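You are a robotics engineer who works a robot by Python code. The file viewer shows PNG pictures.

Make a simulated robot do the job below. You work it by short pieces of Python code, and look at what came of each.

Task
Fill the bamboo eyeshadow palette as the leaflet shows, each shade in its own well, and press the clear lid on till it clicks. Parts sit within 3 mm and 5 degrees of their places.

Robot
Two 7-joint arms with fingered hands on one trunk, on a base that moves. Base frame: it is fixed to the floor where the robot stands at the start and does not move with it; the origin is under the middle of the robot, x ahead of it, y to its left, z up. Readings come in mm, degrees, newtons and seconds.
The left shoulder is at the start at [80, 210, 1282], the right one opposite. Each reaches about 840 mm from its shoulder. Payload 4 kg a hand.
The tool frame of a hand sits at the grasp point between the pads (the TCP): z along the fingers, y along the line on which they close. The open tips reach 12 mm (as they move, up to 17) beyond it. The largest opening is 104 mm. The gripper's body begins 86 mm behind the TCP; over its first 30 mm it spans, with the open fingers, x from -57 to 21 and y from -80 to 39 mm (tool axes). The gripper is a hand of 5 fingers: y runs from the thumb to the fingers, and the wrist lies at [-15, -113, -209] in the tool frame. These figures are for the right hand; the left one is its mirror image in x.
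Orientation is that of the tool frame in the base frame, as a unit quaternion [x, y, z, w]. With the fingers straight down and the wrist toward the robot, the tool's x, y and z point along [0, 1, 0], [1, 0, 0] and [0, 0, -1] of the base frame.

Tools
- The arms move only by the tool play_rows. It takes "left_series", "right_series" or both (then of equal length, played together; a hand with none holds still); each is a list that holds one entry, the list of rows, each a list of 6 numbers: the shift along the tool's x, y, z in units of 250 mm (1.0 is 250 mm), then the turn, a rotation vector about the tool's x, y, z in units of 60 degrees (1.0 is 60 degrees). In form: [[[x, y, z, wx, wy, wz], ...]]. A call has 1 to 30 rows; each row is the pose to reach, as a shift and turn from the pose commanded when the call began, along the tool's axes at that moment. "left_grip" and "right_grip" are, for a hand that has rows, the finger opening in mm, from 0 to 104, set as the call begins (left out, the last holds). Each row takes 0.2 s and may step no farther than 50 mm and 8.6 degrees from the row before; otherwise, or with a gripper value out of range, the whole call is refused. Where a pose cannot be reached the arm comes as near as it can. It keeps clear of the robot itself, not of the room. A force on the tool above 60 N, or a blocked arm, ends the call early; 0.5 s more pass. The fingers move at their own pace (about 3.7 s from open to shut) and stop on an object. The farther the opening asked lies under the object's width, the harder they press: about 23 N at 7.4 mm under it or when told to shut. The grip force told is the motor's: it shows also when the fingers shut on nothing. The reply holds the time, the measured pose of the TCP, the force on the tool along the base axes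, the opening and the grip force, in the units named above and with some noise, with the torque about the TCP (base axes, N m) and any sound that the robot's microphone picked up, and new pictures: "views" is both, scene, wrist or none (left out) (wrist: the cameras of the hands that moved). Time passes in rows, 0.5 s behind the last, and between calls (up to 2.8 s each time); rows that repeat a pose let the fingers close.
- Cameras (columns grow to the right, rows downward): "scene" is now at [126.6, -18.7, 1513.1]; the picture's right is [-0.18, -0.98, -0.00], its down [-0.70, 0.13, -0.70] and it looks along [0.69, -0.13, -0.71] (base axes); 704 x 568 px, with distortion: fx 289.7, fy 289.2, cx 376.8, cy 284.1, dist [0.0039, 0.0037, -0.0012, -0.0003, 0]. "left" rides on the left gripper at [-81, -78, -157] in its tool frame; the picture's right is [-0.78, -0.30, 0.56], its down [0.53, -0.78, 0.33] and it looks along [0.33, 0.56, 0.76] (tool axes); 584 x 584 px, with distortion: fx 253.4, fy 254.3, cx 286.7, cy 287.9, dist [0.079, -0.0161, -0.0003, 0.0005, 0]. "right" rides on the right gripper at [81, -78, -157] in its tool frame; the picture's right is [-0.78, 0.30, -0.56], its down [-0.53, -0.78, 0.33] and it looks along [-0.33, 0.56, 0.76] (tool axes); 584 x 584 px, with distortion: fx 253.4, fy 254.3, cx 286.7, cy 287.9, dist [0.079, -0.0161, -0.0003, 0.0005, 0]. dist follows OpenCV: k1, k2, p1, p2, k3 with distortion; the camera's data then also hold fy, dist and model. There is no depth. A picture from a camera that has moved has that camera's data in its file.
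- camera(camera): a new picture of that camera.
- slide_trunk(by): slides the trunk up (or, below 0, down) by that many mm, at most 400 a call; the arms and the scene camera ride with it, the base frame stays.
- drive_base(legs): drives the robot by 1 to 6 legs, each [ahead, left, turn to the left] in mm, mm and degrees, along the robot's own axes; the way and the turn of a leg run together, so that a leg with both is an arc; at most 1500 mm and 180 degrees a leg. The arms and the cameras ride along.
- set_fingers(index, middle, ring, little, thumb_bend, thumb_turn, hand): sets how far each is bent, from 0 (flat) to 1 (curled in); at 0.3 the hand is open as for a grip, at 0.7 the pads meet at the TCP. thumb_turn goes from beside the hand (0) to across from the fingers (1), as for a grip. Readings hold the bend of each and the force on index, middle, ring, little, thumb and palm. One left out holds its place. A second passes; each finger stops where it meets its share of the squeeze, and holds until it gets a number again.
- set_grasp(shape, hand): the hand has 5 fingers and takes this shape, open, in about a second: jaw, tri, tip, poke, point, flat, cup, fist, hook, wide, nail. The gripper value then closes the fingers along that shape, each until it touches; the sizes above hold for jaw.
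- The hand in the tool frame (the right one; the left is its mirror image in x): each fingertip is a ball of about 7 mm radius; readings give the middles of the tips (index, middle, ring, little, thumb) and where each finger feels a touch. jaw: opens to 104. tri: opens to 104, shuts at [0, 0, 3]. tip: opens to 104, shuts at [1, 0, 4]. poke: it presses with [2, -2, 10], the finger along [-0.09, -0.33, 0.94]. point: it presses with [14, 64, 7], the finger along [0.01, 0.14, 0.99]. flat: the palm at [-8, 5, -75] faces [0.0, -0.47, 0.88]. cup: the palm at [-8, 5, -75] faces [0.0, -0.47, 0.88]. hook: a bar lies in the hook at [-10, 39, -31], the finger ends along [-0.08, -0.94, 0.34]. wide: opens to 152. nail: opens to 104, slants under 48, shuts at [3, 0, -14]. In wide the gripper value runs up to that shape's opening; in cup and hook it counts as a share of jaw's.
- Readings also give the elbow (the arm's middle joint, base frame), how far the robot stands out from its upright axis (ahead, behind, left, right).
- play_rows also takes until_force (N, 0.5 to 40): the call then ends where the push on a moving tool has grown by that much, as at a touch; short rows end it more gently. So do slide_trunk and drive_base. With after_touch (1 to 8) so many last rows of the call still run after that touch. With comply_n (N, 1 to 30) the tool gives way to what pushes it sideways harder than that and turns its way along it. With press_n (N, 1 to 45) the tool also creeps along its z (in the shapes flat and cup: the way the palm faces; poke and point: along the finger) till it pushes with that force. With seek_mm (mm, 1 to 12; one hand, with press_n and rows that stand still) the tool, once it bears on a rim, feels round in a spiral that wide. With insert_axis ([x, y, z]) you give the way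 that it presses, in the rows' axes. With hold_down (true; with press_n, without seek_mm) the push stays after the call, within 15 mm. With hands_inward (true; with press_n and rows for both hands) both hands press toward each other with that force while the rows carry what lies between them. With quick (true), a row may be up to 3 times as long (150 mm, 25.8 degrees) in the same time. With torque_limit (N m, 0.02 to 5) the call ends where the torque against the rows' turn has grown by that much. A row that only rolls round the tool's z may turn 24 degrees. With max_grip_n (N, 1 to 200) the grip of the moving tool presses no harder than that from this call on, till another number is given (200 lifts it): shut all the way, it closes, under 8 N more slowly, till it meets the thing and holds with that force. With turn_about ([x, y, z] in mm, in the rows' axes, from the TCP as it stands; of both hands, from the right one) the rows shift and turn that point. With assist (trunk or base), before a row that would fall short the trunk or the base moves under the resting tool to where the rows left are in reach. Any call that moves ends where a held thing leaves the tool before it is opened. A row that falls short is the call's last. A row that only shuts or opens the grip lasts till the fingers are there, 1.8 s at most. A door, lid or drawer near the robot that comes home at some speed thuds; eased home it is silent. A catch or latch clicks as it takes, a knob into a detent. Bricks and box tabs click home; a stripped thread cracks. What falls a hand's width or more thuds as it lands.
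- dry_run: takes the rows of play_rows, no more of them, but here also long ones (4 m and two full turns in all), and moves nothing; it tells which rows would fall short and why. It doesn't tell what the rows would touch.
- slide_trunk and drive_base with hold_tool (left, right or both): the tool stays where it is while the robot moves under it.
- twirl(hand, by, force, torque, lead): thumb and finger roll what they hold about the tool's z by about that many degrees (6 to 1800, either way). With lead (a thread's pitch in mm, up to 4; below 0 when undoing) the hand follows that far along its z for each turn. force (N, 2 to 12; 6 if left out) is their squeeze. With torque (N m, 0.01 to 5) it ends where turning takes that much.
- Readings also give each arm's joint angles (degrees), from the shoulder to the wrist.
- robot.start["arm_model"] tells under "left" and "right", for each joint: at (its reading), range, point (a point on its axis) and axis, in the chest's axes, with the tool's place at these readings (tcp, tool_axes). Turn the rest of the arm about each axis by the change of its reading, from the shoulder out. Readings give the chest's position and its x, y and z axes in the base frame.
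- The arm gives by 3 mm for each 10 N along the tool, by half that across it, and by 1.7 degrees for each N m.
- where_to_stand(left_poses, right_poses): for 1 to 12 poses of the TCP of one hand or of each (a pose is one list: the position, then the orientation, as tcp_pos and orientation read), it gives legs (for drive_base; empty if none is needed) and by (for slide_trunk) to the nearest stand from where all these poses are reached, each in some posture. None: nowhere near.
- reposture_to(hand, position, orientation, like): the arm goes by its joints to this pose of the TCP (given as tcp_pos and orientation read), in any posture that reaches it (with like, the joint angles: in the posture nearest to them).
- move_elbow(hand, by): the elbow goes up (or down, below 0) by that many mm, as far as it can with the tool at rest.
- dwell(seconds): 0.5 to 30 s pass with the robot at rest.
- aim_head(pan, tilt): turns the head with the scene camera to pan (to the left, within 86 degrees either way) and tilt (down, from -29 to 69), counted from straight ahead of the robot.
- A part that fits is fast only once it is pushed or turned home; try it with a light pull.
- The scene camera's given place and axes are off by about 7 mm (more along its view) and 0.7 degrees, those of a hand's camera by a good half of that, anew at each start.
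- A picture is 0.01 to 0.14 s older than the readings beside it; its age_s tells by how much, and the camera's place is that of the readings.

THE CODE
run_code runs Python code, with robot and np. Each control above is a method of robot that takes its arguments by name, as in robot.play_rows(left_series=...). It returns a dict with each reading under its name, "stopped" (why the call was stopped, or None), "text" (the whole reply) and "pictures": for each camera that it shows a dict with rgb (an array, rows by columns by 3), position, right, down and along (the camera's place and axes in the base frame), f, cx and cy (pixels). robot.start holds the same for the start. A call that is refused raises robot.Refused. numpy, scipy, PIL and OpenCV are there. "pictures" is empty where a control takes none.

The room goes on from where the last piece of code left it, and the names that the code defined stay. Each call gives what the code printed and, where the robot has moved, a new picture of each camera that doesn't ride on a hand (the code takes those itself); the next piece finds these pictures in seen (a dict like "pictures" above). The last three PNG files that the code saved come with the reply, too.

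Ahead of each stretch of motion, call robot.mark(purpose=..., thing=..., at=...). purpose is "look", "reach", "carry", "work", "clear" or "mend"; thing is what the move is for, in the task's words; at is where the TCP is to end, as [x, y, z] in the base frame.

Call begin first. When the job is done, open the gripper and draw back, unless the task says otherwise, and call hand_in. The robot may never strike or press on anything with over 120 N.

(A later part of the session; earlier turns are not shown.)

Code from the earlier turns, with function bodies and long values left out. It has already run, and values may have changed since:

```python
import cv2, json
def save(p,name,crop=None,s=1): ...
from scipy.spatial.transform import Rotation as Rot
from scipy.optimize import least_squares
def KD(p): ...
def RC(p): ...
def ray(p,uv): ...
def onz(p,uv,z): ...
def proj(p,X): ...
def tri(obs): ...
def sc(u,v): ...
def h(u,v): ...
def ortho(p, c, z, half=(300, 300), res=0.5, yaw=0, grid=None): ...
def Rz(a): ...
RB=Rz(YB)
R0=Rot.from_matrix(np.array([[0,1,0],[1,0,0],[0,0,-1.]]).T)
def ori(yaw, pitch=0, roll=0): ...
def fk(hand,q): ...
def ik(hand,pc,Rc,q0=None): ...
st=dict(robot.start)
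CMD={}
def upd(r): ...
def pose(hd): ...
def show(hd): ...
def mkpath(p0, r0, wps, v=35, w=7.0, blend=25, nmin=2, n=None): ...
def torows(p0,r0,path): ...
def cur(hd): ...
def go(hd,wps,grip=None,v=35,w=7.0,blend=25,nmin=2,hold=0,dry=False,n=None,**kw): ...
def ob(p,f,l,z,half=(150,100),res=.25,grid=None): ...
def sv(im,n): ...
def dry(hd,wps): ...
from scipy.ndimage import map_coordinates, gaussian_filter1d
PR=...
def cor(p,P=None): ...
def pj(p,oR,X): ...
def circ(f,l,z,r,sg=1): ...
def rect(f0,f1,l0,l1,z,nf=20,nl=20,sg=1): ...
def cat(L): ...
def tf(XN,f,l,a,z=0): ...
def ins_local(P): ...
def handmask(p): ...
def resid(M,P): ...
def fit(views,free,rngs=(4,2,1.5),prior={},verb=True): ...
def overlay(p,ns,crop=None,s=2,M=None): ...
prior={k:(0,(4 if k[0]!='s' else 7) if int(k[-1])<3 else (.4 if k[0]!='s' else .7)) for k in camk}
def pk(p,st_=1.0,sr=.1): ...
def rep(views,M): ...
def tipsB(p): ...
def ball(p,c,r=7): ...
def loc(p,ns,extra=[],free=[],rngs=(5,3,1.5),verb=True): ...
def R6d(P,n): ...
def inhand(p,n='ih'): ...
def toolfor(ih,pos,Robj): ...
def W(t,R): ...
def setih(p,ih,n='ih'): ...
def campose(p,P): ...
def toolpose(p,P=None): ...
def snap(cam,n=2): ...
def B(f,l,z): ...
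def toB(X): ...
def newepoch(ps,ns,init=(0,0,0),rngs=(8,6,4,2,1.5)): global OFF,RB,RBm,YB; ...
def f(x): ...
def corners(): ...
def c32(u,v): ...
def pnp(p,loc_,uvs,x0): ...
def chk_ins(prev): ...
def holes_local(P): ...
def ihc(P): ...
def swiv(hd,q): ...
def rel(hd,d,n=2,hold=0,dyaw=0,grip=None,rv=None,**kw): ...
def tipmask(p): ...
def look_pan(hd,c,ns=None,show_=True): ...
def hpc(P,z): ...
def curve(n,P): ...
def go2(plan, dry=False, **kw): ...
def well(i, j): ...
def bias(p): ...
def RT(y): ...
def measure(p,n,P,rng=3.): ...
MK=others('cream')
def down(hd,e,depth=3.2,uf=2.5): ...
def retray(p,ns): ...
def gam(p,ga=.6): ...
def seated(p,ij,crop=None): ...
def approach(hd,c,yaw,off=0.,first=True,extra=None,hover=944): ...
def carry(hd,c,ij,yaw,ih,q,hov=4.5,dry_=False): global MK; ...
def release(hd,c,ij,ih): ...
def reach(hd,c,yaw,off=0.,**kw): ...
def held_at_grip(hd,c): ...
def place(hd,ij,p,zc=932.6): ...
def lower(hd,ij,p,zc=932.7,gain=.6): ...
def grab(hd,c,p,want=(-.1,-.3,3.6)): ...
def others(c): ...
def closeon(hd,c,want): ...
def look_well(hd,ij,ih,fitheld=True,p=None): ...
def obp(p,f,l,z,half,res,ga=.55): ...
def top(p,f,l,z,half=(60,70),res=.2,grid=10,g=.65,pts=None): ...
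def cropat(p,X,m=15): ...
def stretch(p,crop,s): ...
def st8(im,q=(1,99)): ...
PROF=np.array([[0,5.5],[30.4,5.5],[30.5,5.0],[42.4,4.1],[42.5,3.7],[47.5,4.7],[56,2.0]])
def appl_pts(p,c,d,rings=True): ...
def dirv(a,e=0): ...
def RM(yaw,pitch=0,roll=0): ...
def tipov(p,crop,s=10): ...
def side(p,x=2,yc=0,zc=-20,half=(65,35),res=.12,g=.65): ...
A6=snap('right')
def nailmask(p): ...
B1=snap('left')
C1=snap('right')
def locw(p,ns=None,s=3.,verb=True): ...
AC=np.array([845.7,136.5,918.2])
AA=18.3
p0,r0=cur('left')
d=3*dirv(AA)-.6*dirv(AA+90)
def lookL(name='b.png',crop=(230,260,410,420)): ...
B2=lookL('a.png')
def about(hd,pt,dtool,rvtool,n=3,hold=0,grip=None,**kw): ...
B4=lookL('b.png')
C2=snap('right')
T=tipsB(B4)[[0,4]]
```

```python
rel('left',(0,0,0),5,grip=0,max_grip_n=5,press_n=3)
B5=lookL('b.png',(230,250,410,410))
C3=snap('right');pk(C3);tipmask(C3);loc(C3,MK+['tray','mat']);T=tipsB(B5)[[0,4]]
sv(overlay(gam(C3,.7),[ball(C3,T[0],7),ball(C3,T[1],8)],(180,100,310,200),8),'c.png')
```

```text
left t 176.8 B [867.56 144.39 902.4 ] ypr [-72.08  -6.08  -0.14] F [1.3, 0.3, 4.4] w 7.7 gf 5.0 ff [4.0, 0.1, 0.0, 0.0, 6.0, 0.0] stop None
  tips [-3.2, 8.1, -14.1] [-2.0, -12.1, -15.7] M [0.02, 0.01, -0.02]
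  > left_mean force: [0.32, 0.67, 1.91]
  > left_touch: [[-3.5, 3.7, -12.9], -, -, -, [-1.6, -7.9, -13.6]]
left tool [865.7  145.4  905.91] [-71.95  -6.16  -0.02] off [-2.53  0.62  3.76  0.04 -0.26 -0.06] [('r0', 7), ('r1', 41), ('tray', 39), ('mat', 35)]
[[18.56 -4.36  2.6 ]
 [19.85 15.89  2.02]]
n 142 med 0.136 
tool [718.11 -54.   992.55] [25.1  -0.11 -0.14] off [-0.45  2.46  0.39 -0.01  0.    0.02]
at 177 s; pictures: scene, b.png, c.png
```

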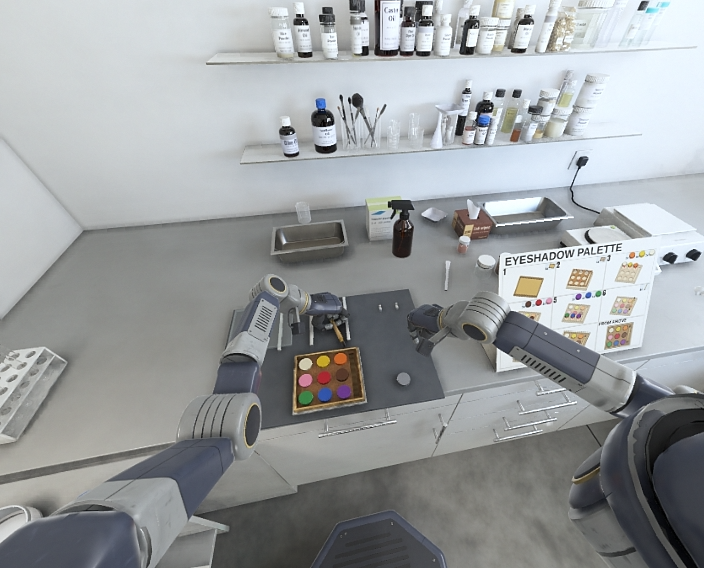

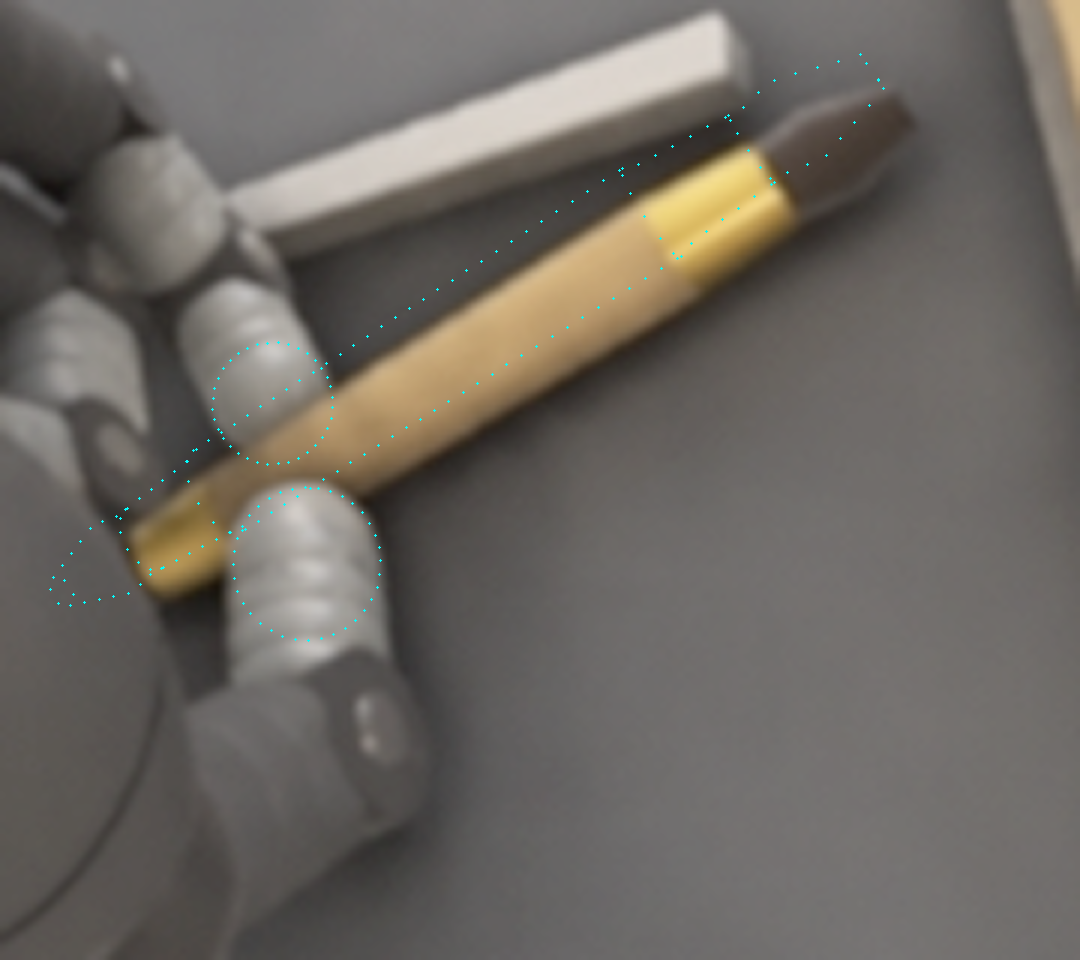

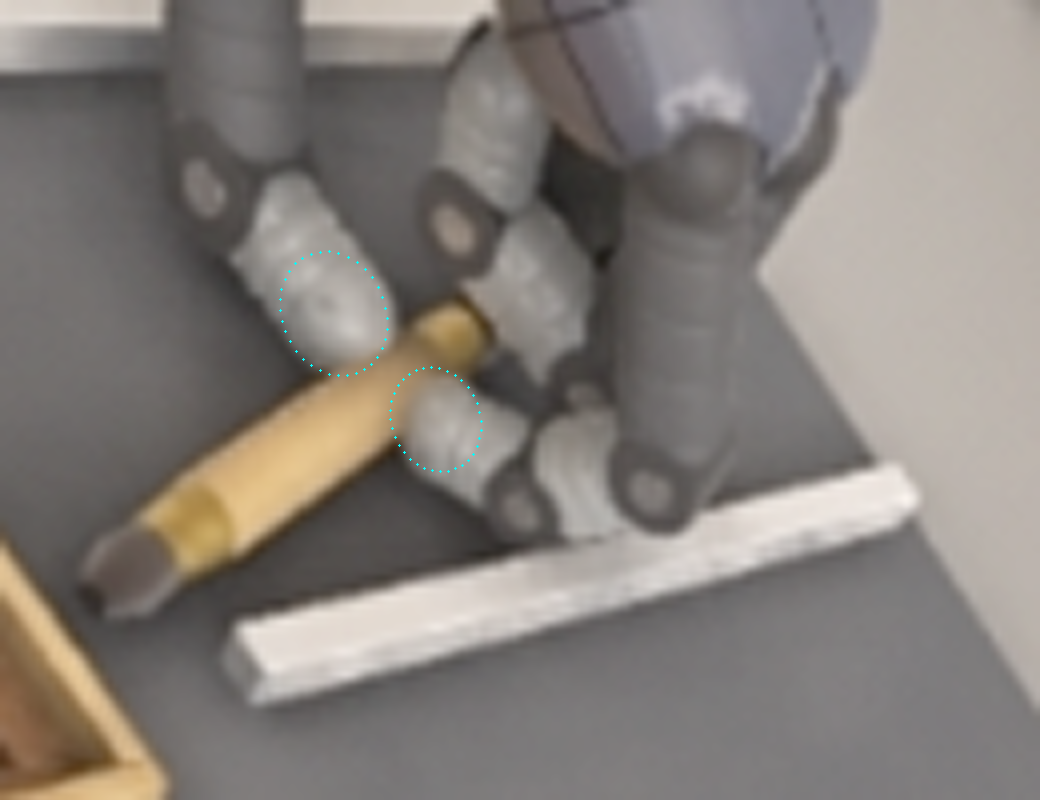

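```python
robot.mark(purpose='carry',thing='applicator',at=B(727,108,920).tolist())
rel('left',(0,0,24),3)
B6=lookL('b.png',(230,250,410,410))
C4=snap('right');pk(C4);tipmask(C4);loc(C4,MK+['tray','mat']);T=tipsB(B6)[[0,4]]
sv(overlay(gam(C4,.7),[ball(C4,T[0],7),ball(C4,T[1],8)],(170,90,300,190),8),'c.png')
```

```text
left t 177.9 B [866.89 145.53 924.7 ] ypr [-72.09  -6.08   0.09] F [0.8, 0.2, 0.0] w 7.1 gf 5.7 ff [3.2, 0.0, 0.1, 0.0, 3.1, 0.0] stop None
  tips [-3.2, 8.1, -14.1] [-2.0, -12.1, -15.7] M [-0.02, 0.01, -0.01]
  > left_touch: [[-2.9, 5.0, -12.9], -, -, -, [-1.5, -6.6, -13.9]]
left tool [865.65 145.42 927.71] [-72.1   -6.21   0.33] off [-2.53  0.25  3.89  0.   -0.25  0.02] [('grey', 11), ('r0', 8), ('r1', 41), ('tray', 41), ('mat', 38)]
[[18.41 -4.3  24.38]
 [19.74 15.94 23.8 ]]
n 138 med 0.117 
tool [718.54 -54.28 992.29] [25.09 -0.08 -0.11] off [-0.55  2.42  0.52 -0.01 -0.01  0.02]
at 178 s; pictures: scene, b.png, c.png
```

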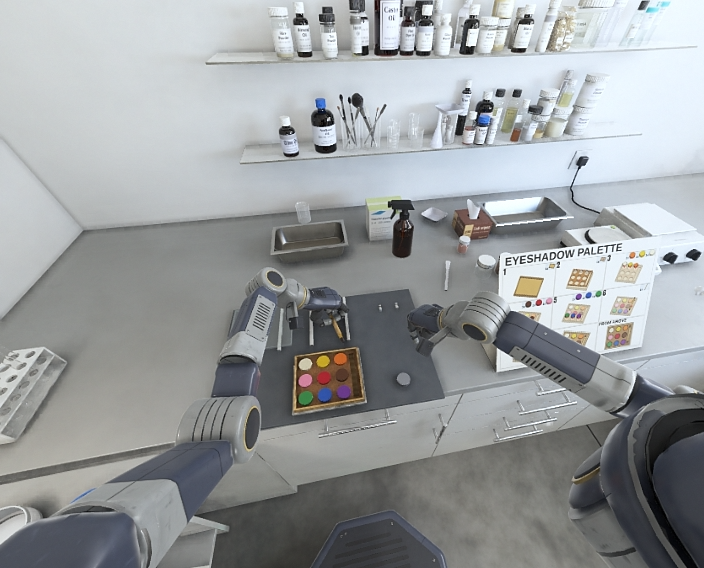

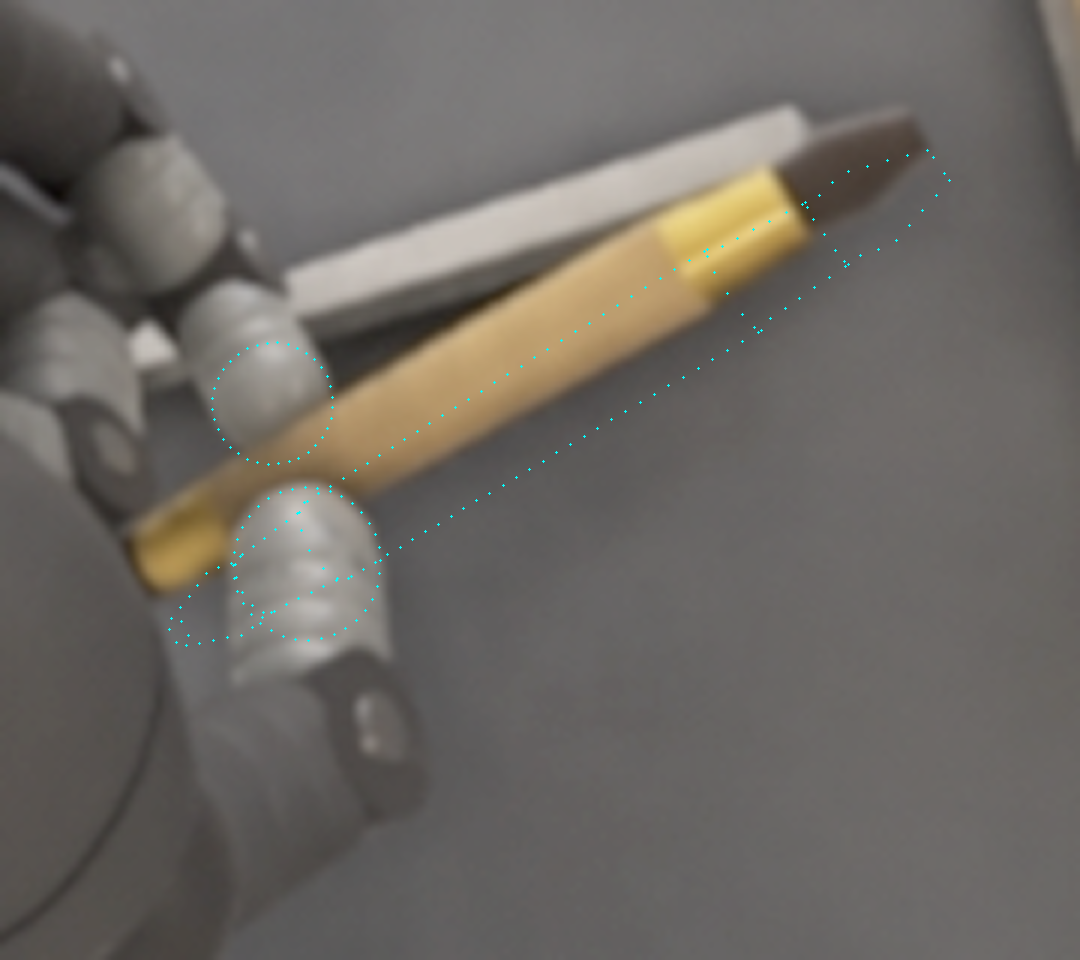

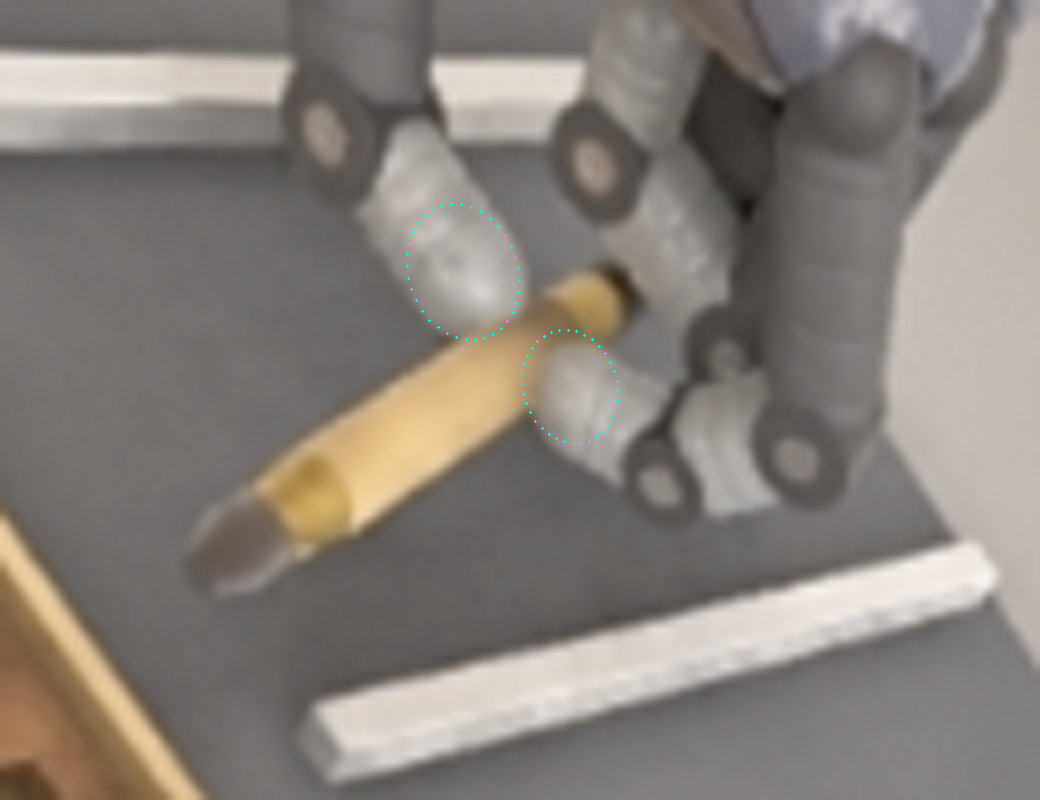

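```python
def amodel(p,x,ss):
    o=campose(p,PR)[0];c=x[:3];d=dirv(x[3],x[4]);n=np.cross(d,o-c);n/=np.linalg.norm(n);u=np.cross(n,d);X=[];N=[];T=[]
    for s in ss:
        r=np.interp(abs(s),*PROF.T)
        for sg in(1,-1): X.append(c+s*d+sg*r*n);N.append(sg*n);T.append(d)
    for sg in(-1,1):
        for a in np.radians(np.arange(45,136,15)):
            X.append(c+sg*42.4*d+4.1*(np.cos(a)*n+np.sin(a)*u));N.append(sg*d);T.append(-np.sin(a)*n+np.cos(a)*u)
    return np.array(X),np.array(N),np.array(T)
def afit(ps,x0,ss=np.r_[-40:-31:2,-28:9:2],sg=(3,3,3,3,3),rngs=(6,3,1.5)):
    x=np.array(x0,float)
    for rng in rngs:
        Ms=[]
        for p in ps:
            oR=campose(p,PR);X,N,T=amodel(p,x,ss);uv=pj(p,oR,X);t=pj(p,oR,X+.2*T)-uv;nn=np.c_[t[:,1],-t[:,0]];nn/=np.linalg.norm(nn,axis=1)[:,None]
            nn*=np.sign(np.sum(nn*(pj(p,oR,X+.2*N)-uv),1))[:,None]
            s=np.arange(-rng-2,rng+2.01,.125);pts=uv[:,None]+s[None,:,None]*nn[:,None]
            im=p['rgb'].astype(np.float32)@np.array([1,.2,-1.],np.float32)
            gq=-gaussian_filter1d(cv2.remap(im,pts[...,0].astype(np.float32),pts[...,1].astype(np.float32),cv2.INTER_CUBIC),4,order=1,axis=1)*8
            gq[:,abs(s)>rng]=-1e9;k=gq.argmax(1);ok=(gq.max(1)>9)&(abs(s[k])<rng-.1)
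            v=oR[0]-X;v/=np.linalg.norm(v,axis=1)[:,None];ok&=abs(np.sum(v*N,1))<.65
            Ms.append((p,oR,ok,uv+s[k][:,None]*nn,nn))
        def f(y): return np.concatenate([(np.sum((pj(p,oR,amodel(p,y,ss)[0])-m)*nn,1)/.4)[ok] for p,oR,ok,m,nn in Ms]+[(y-x0)/np.array(sg)])
        r=least_squares(f,x,loss='soft_l1');x=r.x
    print('applicator',x,'n',[int(m[2].sum()) for m in Ms],'med',np.median(abs(r.fun)).round(2),'near',x[:3]-56*dirv(x[3],x[4]),'far',x[:3]+56*dirv(x[3],x[4]));return x
def aview(ps,x,name,extra=[],m=20,Wd=600):
    ims=[]
    for p in ps:
        X=appl_pts(p,x[:3],dirv(x[3],x[4]));c=cropat(p,X,m);s=1100/(c[2]-c[0]);s=min(s,600/(c[3]-c[1]));im=overlay(gam(p,.7),[X]+extra,tuple(map(int,c)),s)
        ims.append(np.pad(im,((0,0),(0,1110-im.shape[1]),(0,0))))
    sv(np.vstack(ims),name)
x5=afit([B5,C3],np.r_[AC+5*dirv(AA+90),AA,0]);x6=afit([B6,C4],x5+[0,0,21,0,2]);aview([B6,C4],x6,'a.png')
for p,x in((B5,x5),(B6,x6)):
    t,R=toolpose(p);d=dirv(x[3],x[4]);print('in hand',R.T@(x[:3]+19*d-t),R.T@d)
```

```text
applicator [843.58 140.35 917.95  17.11  -1.18] n [61, 48] med 0.57 near [790.07 123.89 919.11] far [897.1  156.82 916.8 ]
applicator [843.46 140.54 938.14  15.87   1.2 ] n [62, 48] med 0.32 near [789.6  125.23 936.97] far [897.31 155.85 939.31]
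in hand [ -3.6   -0.49 -11.77] [1.   0.01 0.02]
in hand [ -3.57  -0.33 -10.95] [ 1.    0.04 -0.01]
at 178 s; pictures: a.png
```

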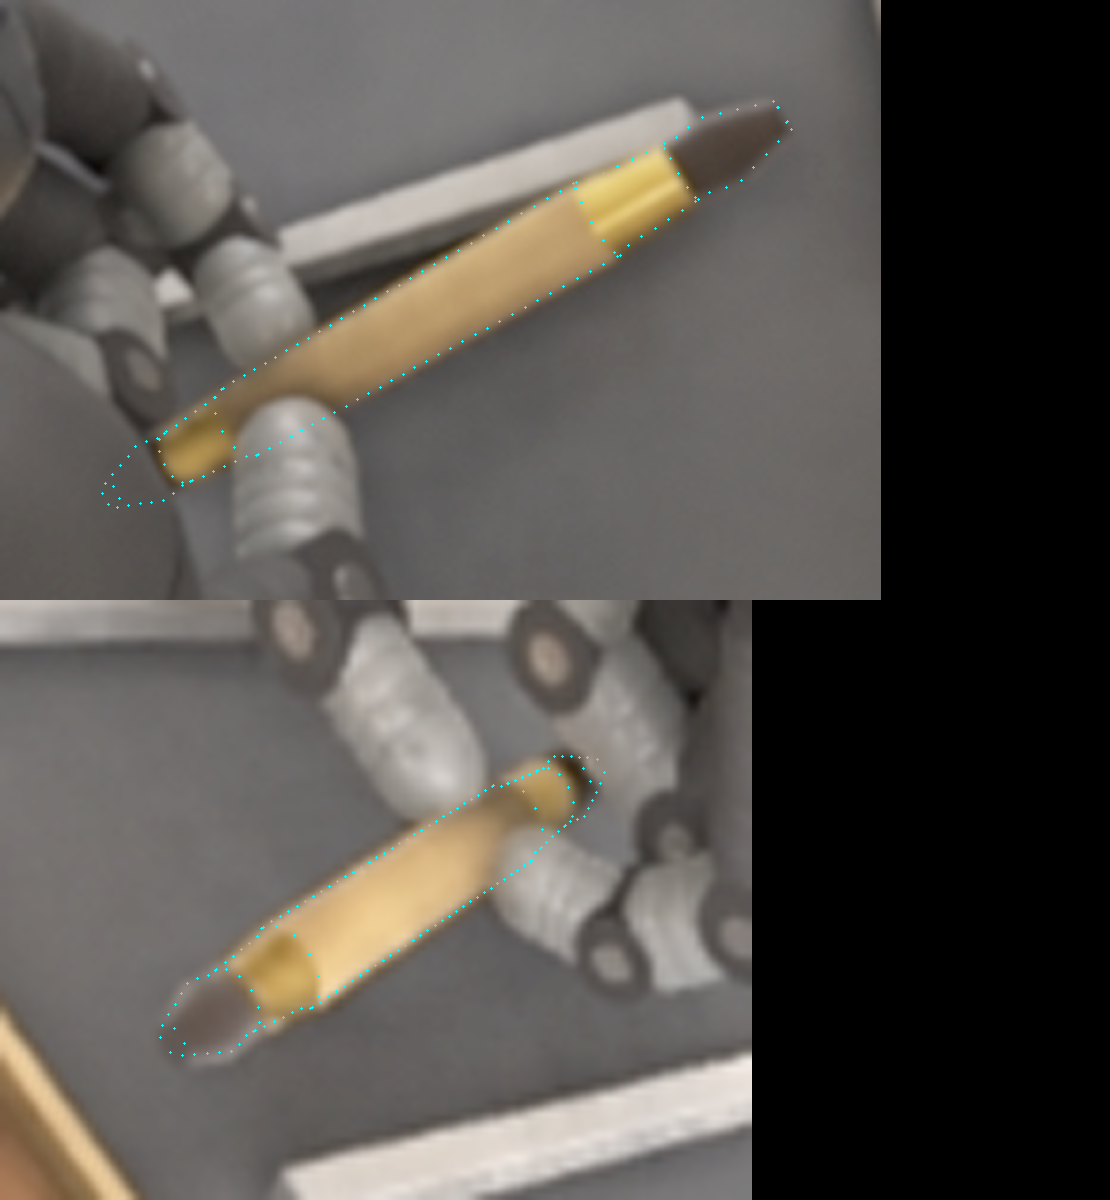

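```python
def slot():
    a=PR['iha']-180;c=np.array([PR['ihf'],PR['ihl'],922.1])-dirv(a+90)*(PR['s0']+PR['s1'])/2;return c,a
def slotpts():
    c,a=slot();h=(PR['s1']-PR['s0'])/2;return tf(rect(-PR['sa'],PR['sa'],-h,h,920.8,30,4),c[0],c[1],a)[0]
def aplan(p,x,near,az,el):
    t,R=toolpose(p);d=dirv(x[3],x[4]);d2=dirv(az,el)
    Q=Rz(az).as_matrix()@Rot.from_euler('y',-(el-x[4]),degrees=True).as_matrix()@Rz(-x[3]).as_matrix()
    t2=near+Q@(t-(x[:3]-56*d));return t2-t,Q
sc,sa_=slot();print(sc,sa_)
nearT=sc-56*dirv(sa_)
dt,Q=aplan(B6,x6,nearT+[0,0,13],sa_,5.5);print(dt,Rot.from_matrix(Q).as_rotvec(degrees=True))
p0,r0=cur('left');r1=RB*Rot.from_matrix(Q)*RB.inv()*r0;p1=p0+RB.apply(dt)
go('left',[(p0+[0,0,20],r0),(p1+[0,0,13],r1),(p1,r1)],v=25,blend=12)
def both():
    p=snap('left');pk(p);nailmask(p);locw(p);q=snap('right');pk(q);tipmask(q);locw(q,s=1.5);return p,q
def carryx(pa,xa,pb):
    t,R=toolpose(pa);t2,R2_=toolpose(pb);Q=R2_@R.T;d=Q@dirv(xa[3],xa[4]);return np.r_[t2+Q@(xa[:3]-t),np.degrees(np.arctan2(d[1],d[0])),np.degrees(np.arcsin(d[2]))]
B7,C5=both();xp=carryx(B6,x6,B7);print(xp);x7=afit([B7,C5],xp);aview([B7,C5],x7,'a.png',[slotpts(),'tray']);print(tipsB(B7)[[0,4]])
```

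```text
[705.37 109.03 922.1 ] 0.04649005630420788
[-137.14  -37.75    4.06] [  0.6   -4.27 -15.82]
left t 180.0 B [727.92 106.91 928.5 ] ypr [-88.28  -6.47   4.29] F [-0.2, 0.5, -0.1] w 7.1 gf 4.9 ff [3.3, 0.0, 0.1, 0.0, 3.1, 0.0] stop None
  > left joints allow a turn about the tool's z of: [120.0, -240.0]
left tool [727.68 108.29 932.4 ] [-88.33  -6.49   4.53] off [-1.3   1.26  3.9  -0.01 -0.19  0.09] [('grey', 19), ('r1', 12), ('tray', 43), ('mat', 28)]
right tool [718.69 -54.19 992.38] [25.08 -0.05 -0.13] off [-0.21  1.26  1.24 -0.03  0.15  0.14] [('grey', 21), ('r0', 21), ('r1', 9), ('tray', 23), ('mat', 36)]
[704.3  109.65 941.14   0.11   5.38]
applicator [704.44 109.57 941.16   0.12   6.1 ] n [54, 55] med 0.4 near [648.75 109.45 935.21] far [760.12 109.68 947.1 ]
[[723.57 101.68 947.03]
 [724.05 121.97 946.42]]
at 180 s; pictures: scene, a.png
```

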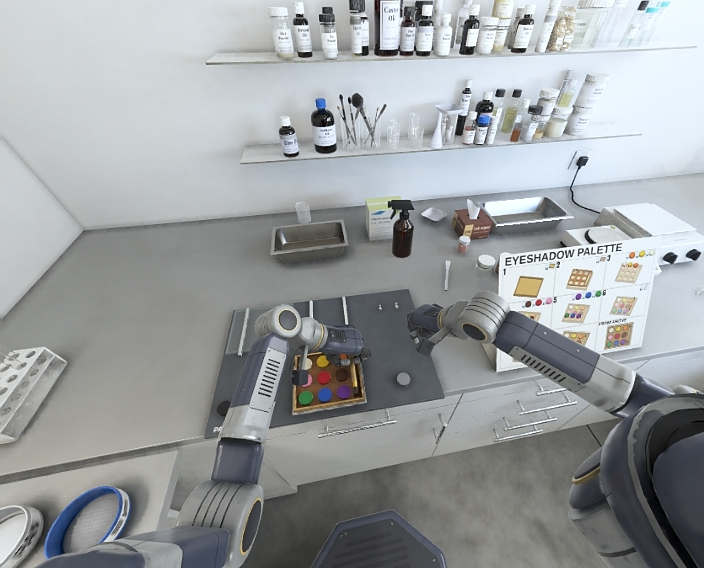

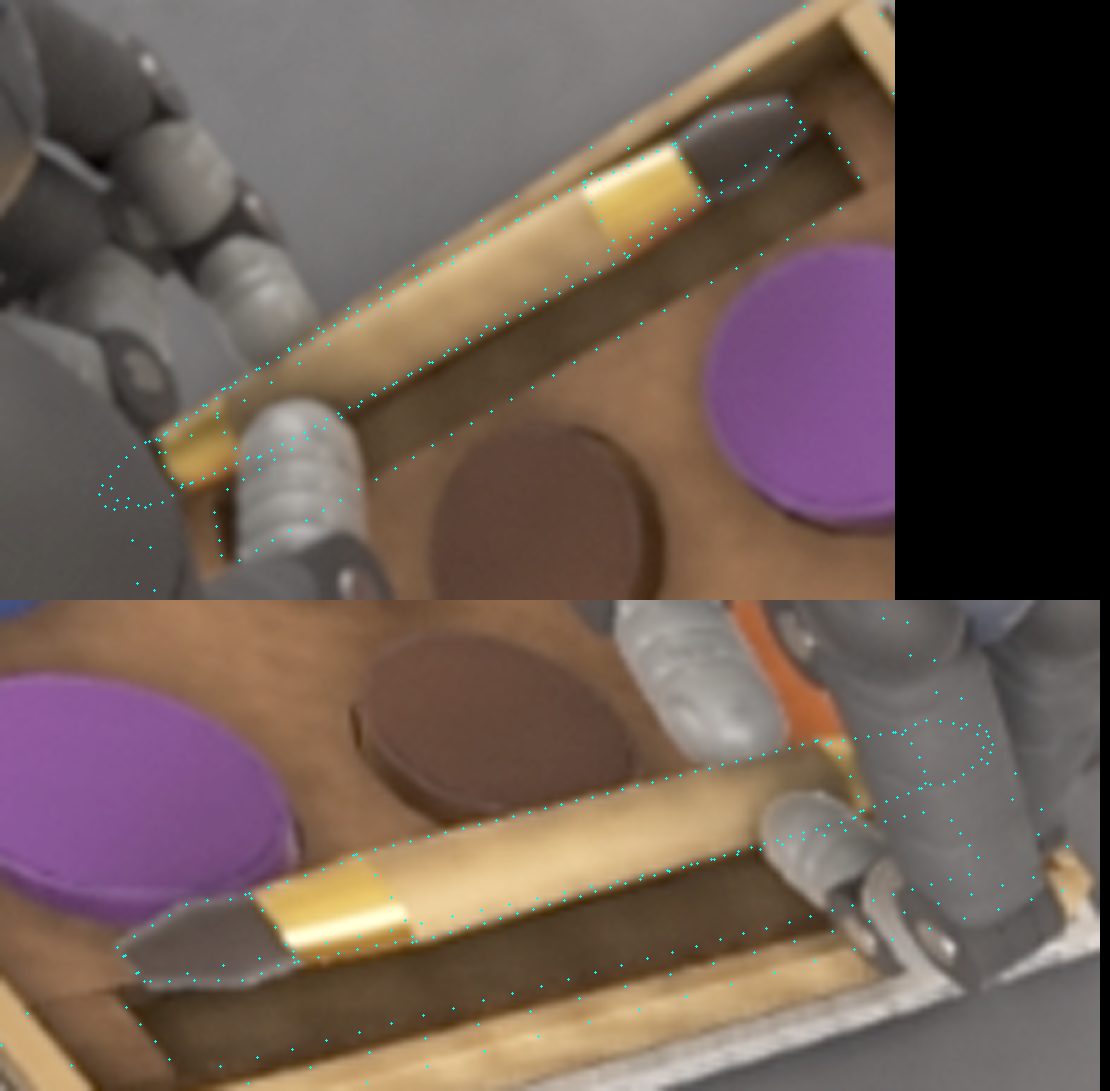

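```python
p0,r0=cur('left')
go('left',[(p0+RB.apply([.5,-.4,-5]),r0),(p0+RB.apply([.5,-.4,-11.8]),r0)],v=3.5,blend=.1,until_force=2.0)
B8,C6=both();xp=carryx(B7,x7,B8);print(xp);x8=afit([B8,C6],xp,sg=(1,1,1,1,1),rngs=(3,1.5));aview([B8,C6],x8,'a.png',[slotpts(),'tray']);print(tipsB(B8)[[0,4]])
save(gam(B8,.6),'b.png',(330,240,410,310),12);save(gam(C6,.6),'c.png',(10,190,90,250),12)
```

```text
left t 181.8 B [728.57 107.17 918.7 ] ypr [-88.27  -6.49   4.17] F [0.6, -0.6, -0.1] w 5.6 gf 5.5 ff [4.1, 0.0, 0.0, 0.0, 4.1, 0.0] stop stopped in row 5 (left hand): the force on the tool changed by as much as was asked; the commanded pose now lies on the row's line, as far along as the tool got
  > left joints allow a turn about the tool's z of: [120.0, -230.0]
  > stopped in row 5 (left hand): the force on the tool changed by as much as was asked; the commanded pose now lies on the row's line, as far along as the tool got
left tool [728.36 108.56 921.81] [-88.33  -6.49   4.44] off [-1.5   2.16  3.48  0.03 -0.13  0.1 ] [('grey', 19), ('r1', 8), ('tray', 47), ('mat', 24)]
right tool [718.63 -54.22 992.36] [25.08 -0.05 -0.12] off [-0.05  1.2   1.12 -0.03  0.15  0.14] [('grey', 21), ('r0', 21), ('r1', 11), ('tray', 23), ('mat', 35)]
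[705.13 109.83 930.61   0.11   6.  ]
applicator [705.19 110.13 929.26   0.76   5.78] n [58, 55] med 0.42 near [649.47 109.39 923.62] far [760.9  110.87 934.9 ]
[[723.74 100.78 936.03]
 [725.52 122.25 934.9 ]]
at 182 s; pictures: scene, a.png, b.png, c.png
```

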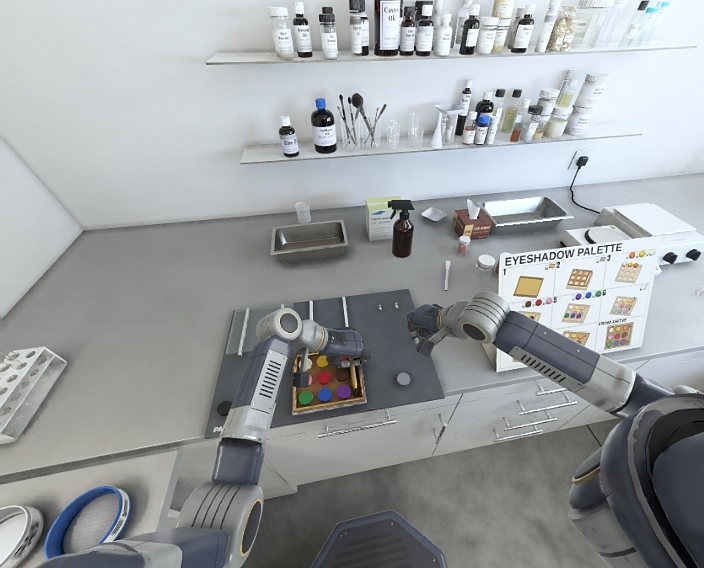

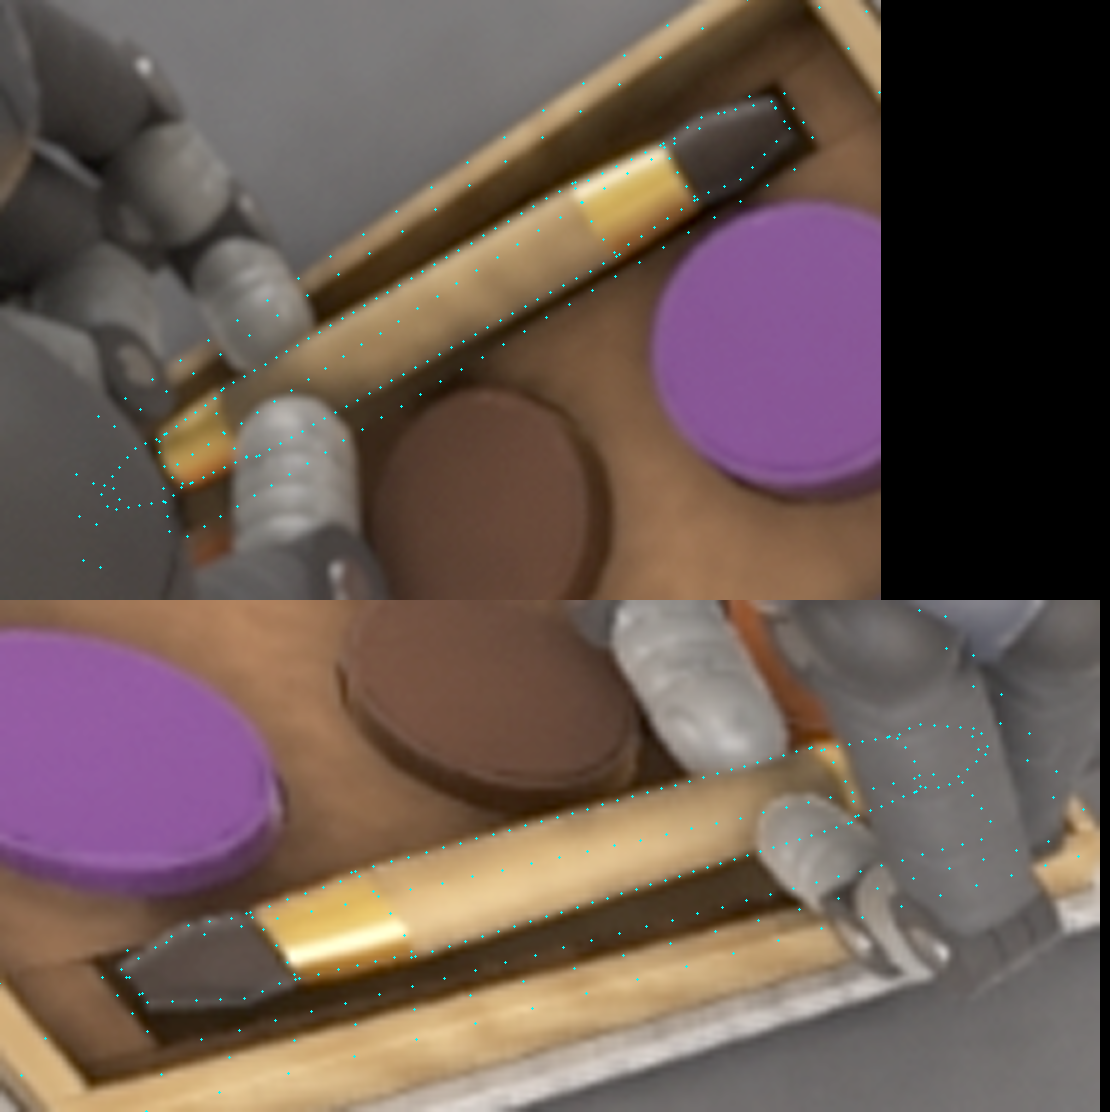

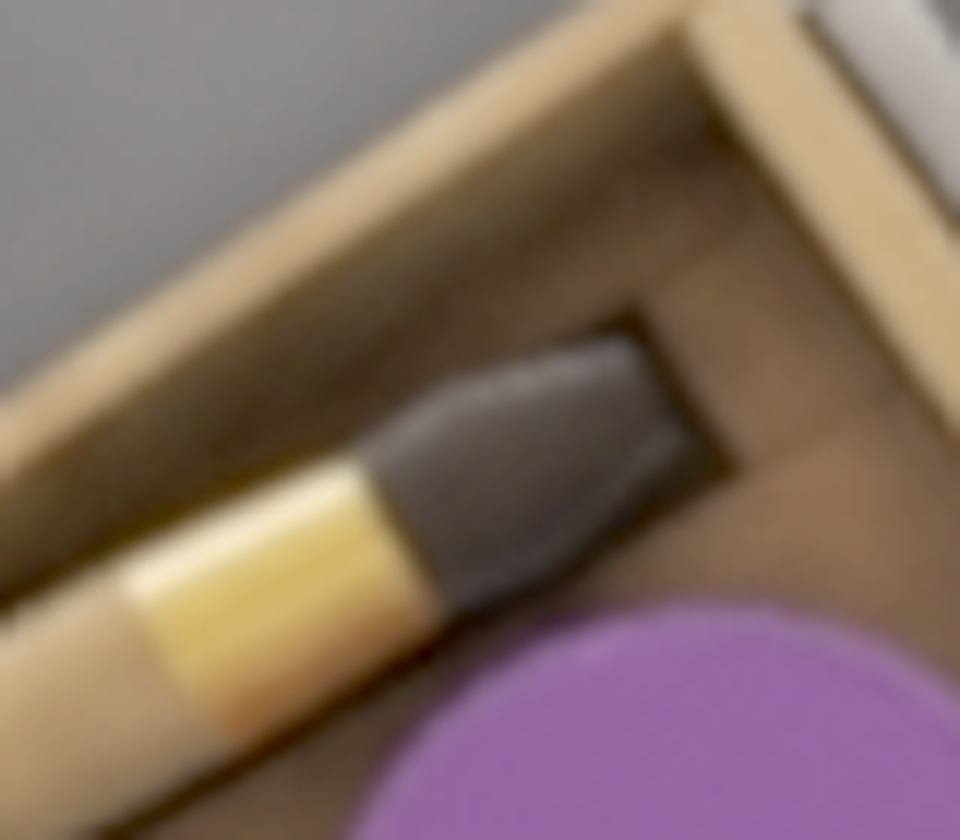

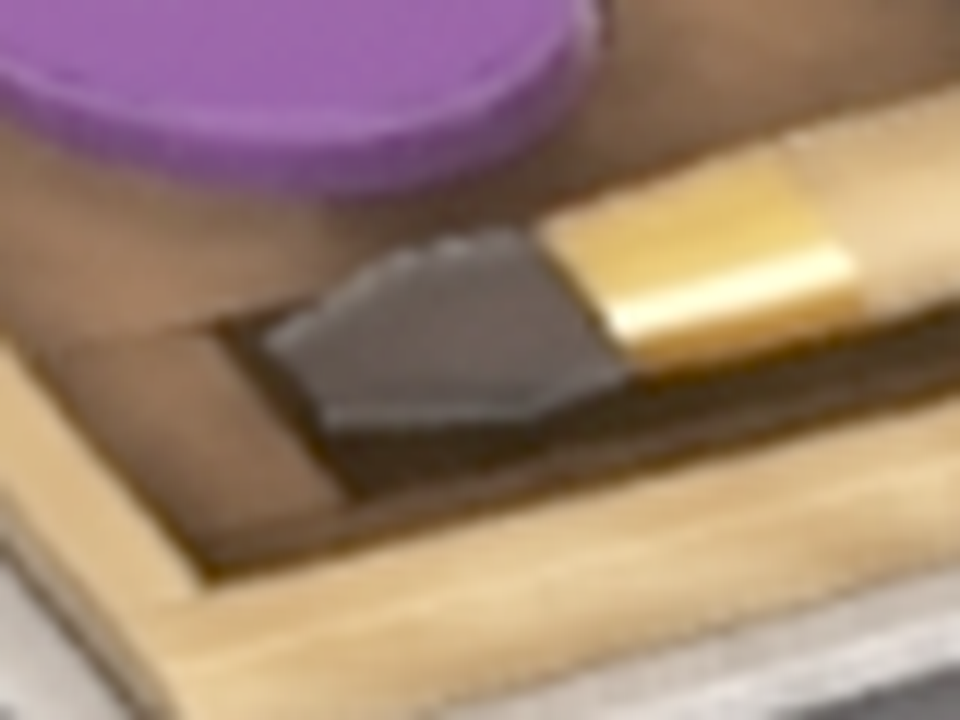

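```python
robot.mark(purpose='clear',thing='applicator',at=(cur('left')[0]+[0,0,50]).tolist())
rel('left',(0,0,0),1,grip=18)
B9,C7=both();x9=afit([B9,C7],np.r_[sc,sa_,0],sg=(1.5,1.5,1.5,1.5,2),rngs=(3,1.5));aview([B9,C7],x9,'a.png',[slotpts(),'tray'])
save(gam(B9,.6),'b.png',(240,240,410,380),6);save(gam(C7,.6),'c.png',(10,140,220,270),5)
```

```text
left t 183.3 B [729.08 112.11 916.6 ] ypr [-88.38  -6.37   4.16] F [1.2, 8.2, -1.3] w 18.0 gf 0.0 ff [8.4, 0.0, 0.0, 0.1, 0.3, 0.0] stop None
  tips [-3.0, 14.0, -14.9] [-2.2, -17.1, -14.7] M [-0.04, -0.02, -0.06]
  > left_mean force: [0.99, 3.5, -0.71]
  > left_touch: [[-6.3, 17.5, -7.8], -, -, -, [-8.4, -24.9, -11.9]]
left tool [727.89 112.29 919.62] [-88.41  -6.51   4.34] off [-1.69  2.85  3.6   0.11 -0.16  0.08] [('grey', 19), ('r1', 12), ('tray', 46), ('mat', 26)]
right tool [718.28 -52.57 993.47] [25.03  0.08 -0.17] off [-0.68  1.7   1.44 -0.06  0.08  0.12] [('grey', 21), ('r0', 21), ('r1', 11), ('tray', 24), ('mat', 36)]
applicator [705.88 108.06 921.93  -0.64  -0.68] n [41, 52] med 0.63 near [649.88 108.68 922.59] far [761.87 107.44 921.27]
at 183 s; pictures: scene, a.png, b.png, c.png
```

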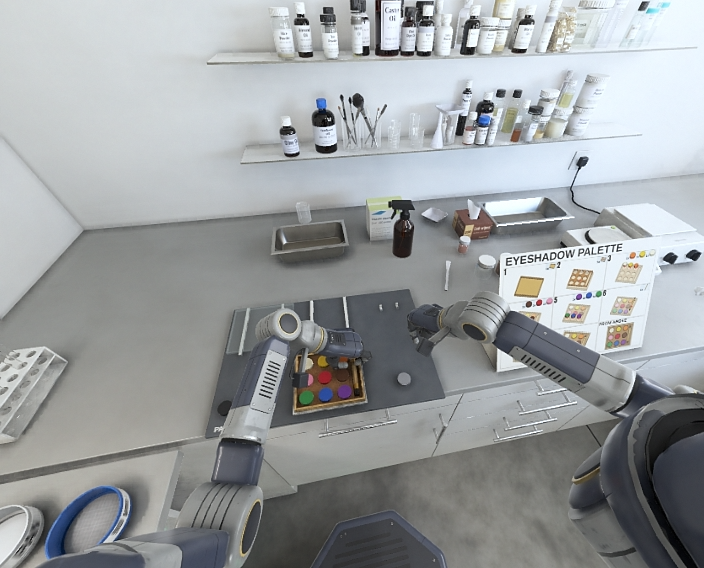

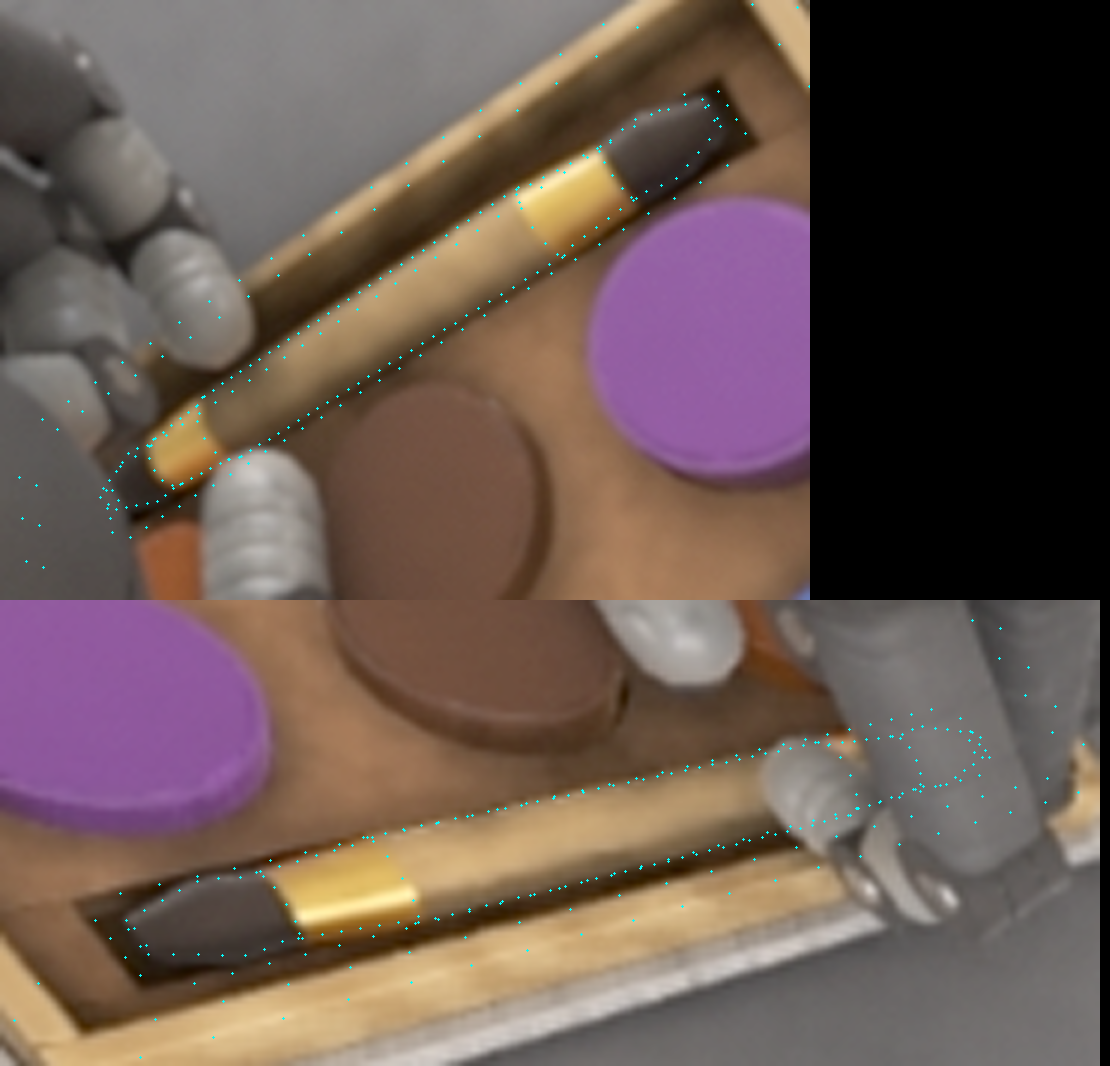

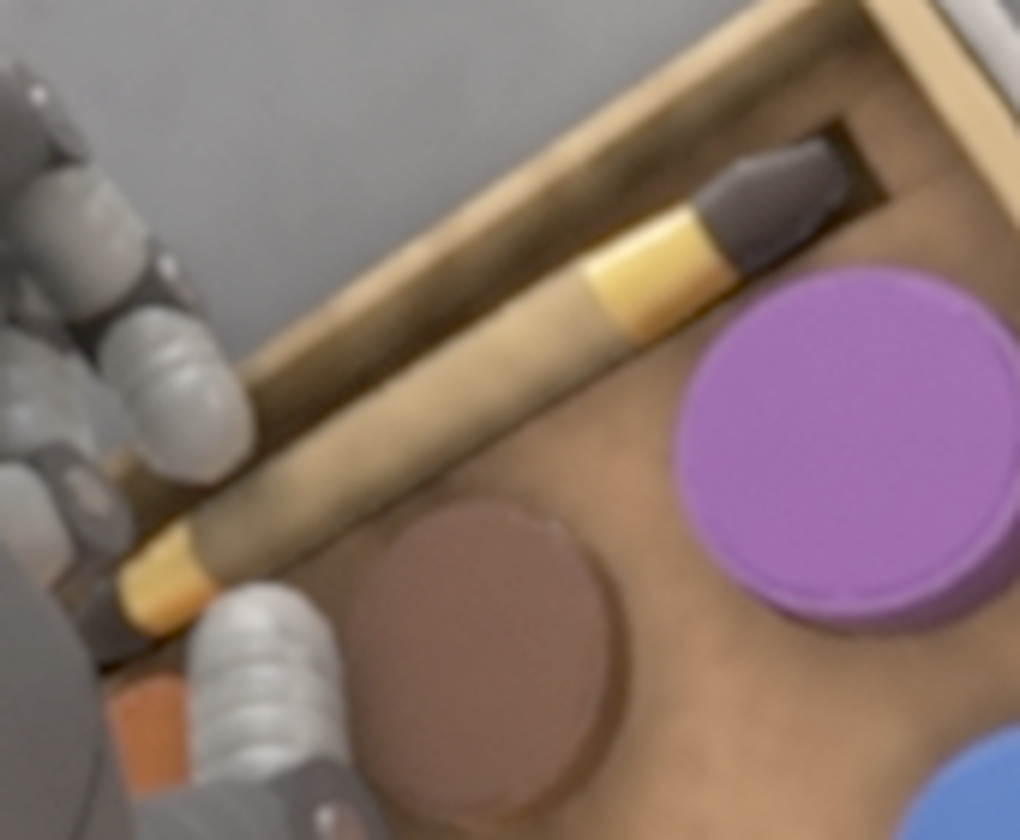

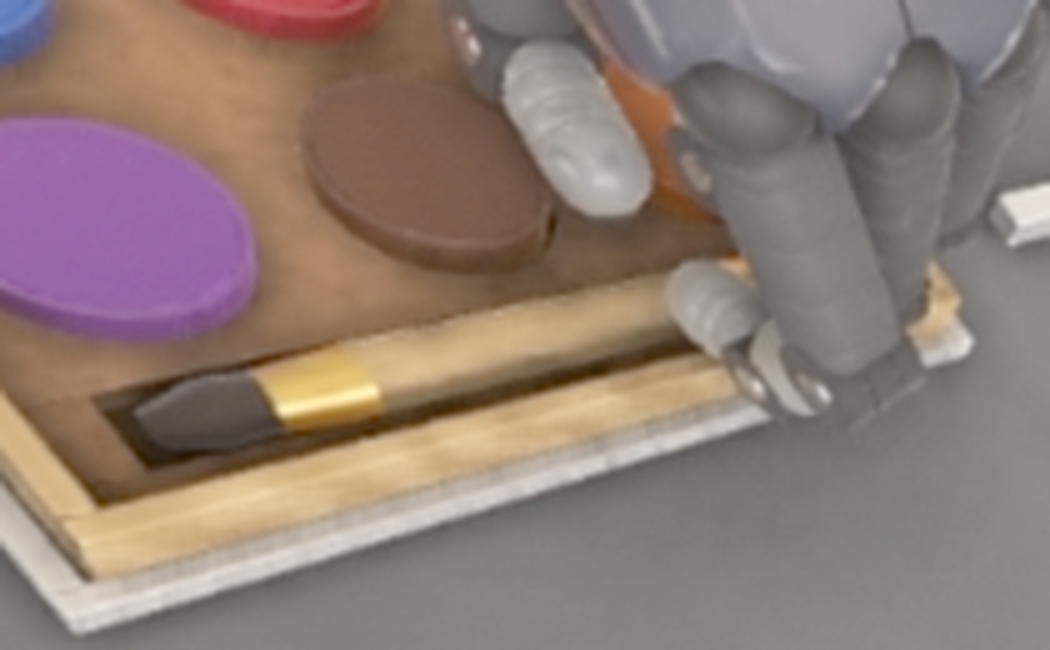

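```python
p0,r0=cur('left');print(toB(p0))
go('left',[(p0+RB.apply([0,5.5,1.5]),r0),(p0+RB.apply([0,7,12]),r0),(p0+RB.apply([0,8,24]),r0)],v=6,blend=.1)
B10,C8=both()
if abs(np.array(st['left_contact_force'])).max()<3:
    robot.mark(purpose='reach',thing='clear lid',at=B(886,340,912).tolist())
    go('left',[(B(740,135,985),ori(-82)),(B(886,340,965),ori(0))],grip=104,v=30,w=7.5)
    upd(robot.set_grasp(shape='wide',hand='left'));print(st['left_fingertips'],st['left_bend'],st['left_width'])
    D1=snap('left');C9=snap('right')
    save(gam(D1,.7),'a.png',None,2);save(gam(C9,.7),'b.png',(0,0,380,330),3)
save(gam(B10,.7),'c.png',(230,200,584,584),3)
```

```text
[728.57 107.17 918.7 ]
left t 185.2 B [729.49 114.32 942.5 ] ypr [-88.38  -6.37   4.16] F [-0.4, -0.7, 0.5] w 20.6 gf 0.1 ff [0.1, 0.0, 0.1, 0.0, 0.0, 0.1] stop None
  > left joints allow a turn about the tool's z of: [120.0, -240.0]
left tool [728.54 116.4  945.79] [-88.39  -6.55   4.39] off [-1.47  2.26  3.23  0.15 -0.16  0.08] [('grey', 19), ('r1', 21), ('tray', 64), ('mat', 28)]
right tool [718.27 -54.06 993.05] [25.02  0.05 -0.04] off [ 0.74  1.36  1.46 -0.13  0.17  0.08] [('grey', 21), ('r0', 21), ('r1', 6), ('tray', 30), ('mat', 33)]
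left t 188.7 B [890.21 339.28 968.1 ] ypr [-0.06 -0.29  0.22] F [0.4, -1.0, -0.6] w 96.0 gf 0.0 ff [0.0, 0.0, 0.0, 0.0, 0.0, 0.0] stop None
  > left joints allow a turn about the tool's z of: [80.0, -100.0]
[[-6.5, 83.1, -14.2], [11.4, 76.6, -9.8], [29.6, 74.7, -11.9], [47.3, 68.7, -29.0], [-2.3, -83.1, -13.9]] [0.14, 0.2, 0.19, 0.13, 0.0, 1.0] 149.0
at 190 s; pictures: scene, a.png, b.png, c.png
```

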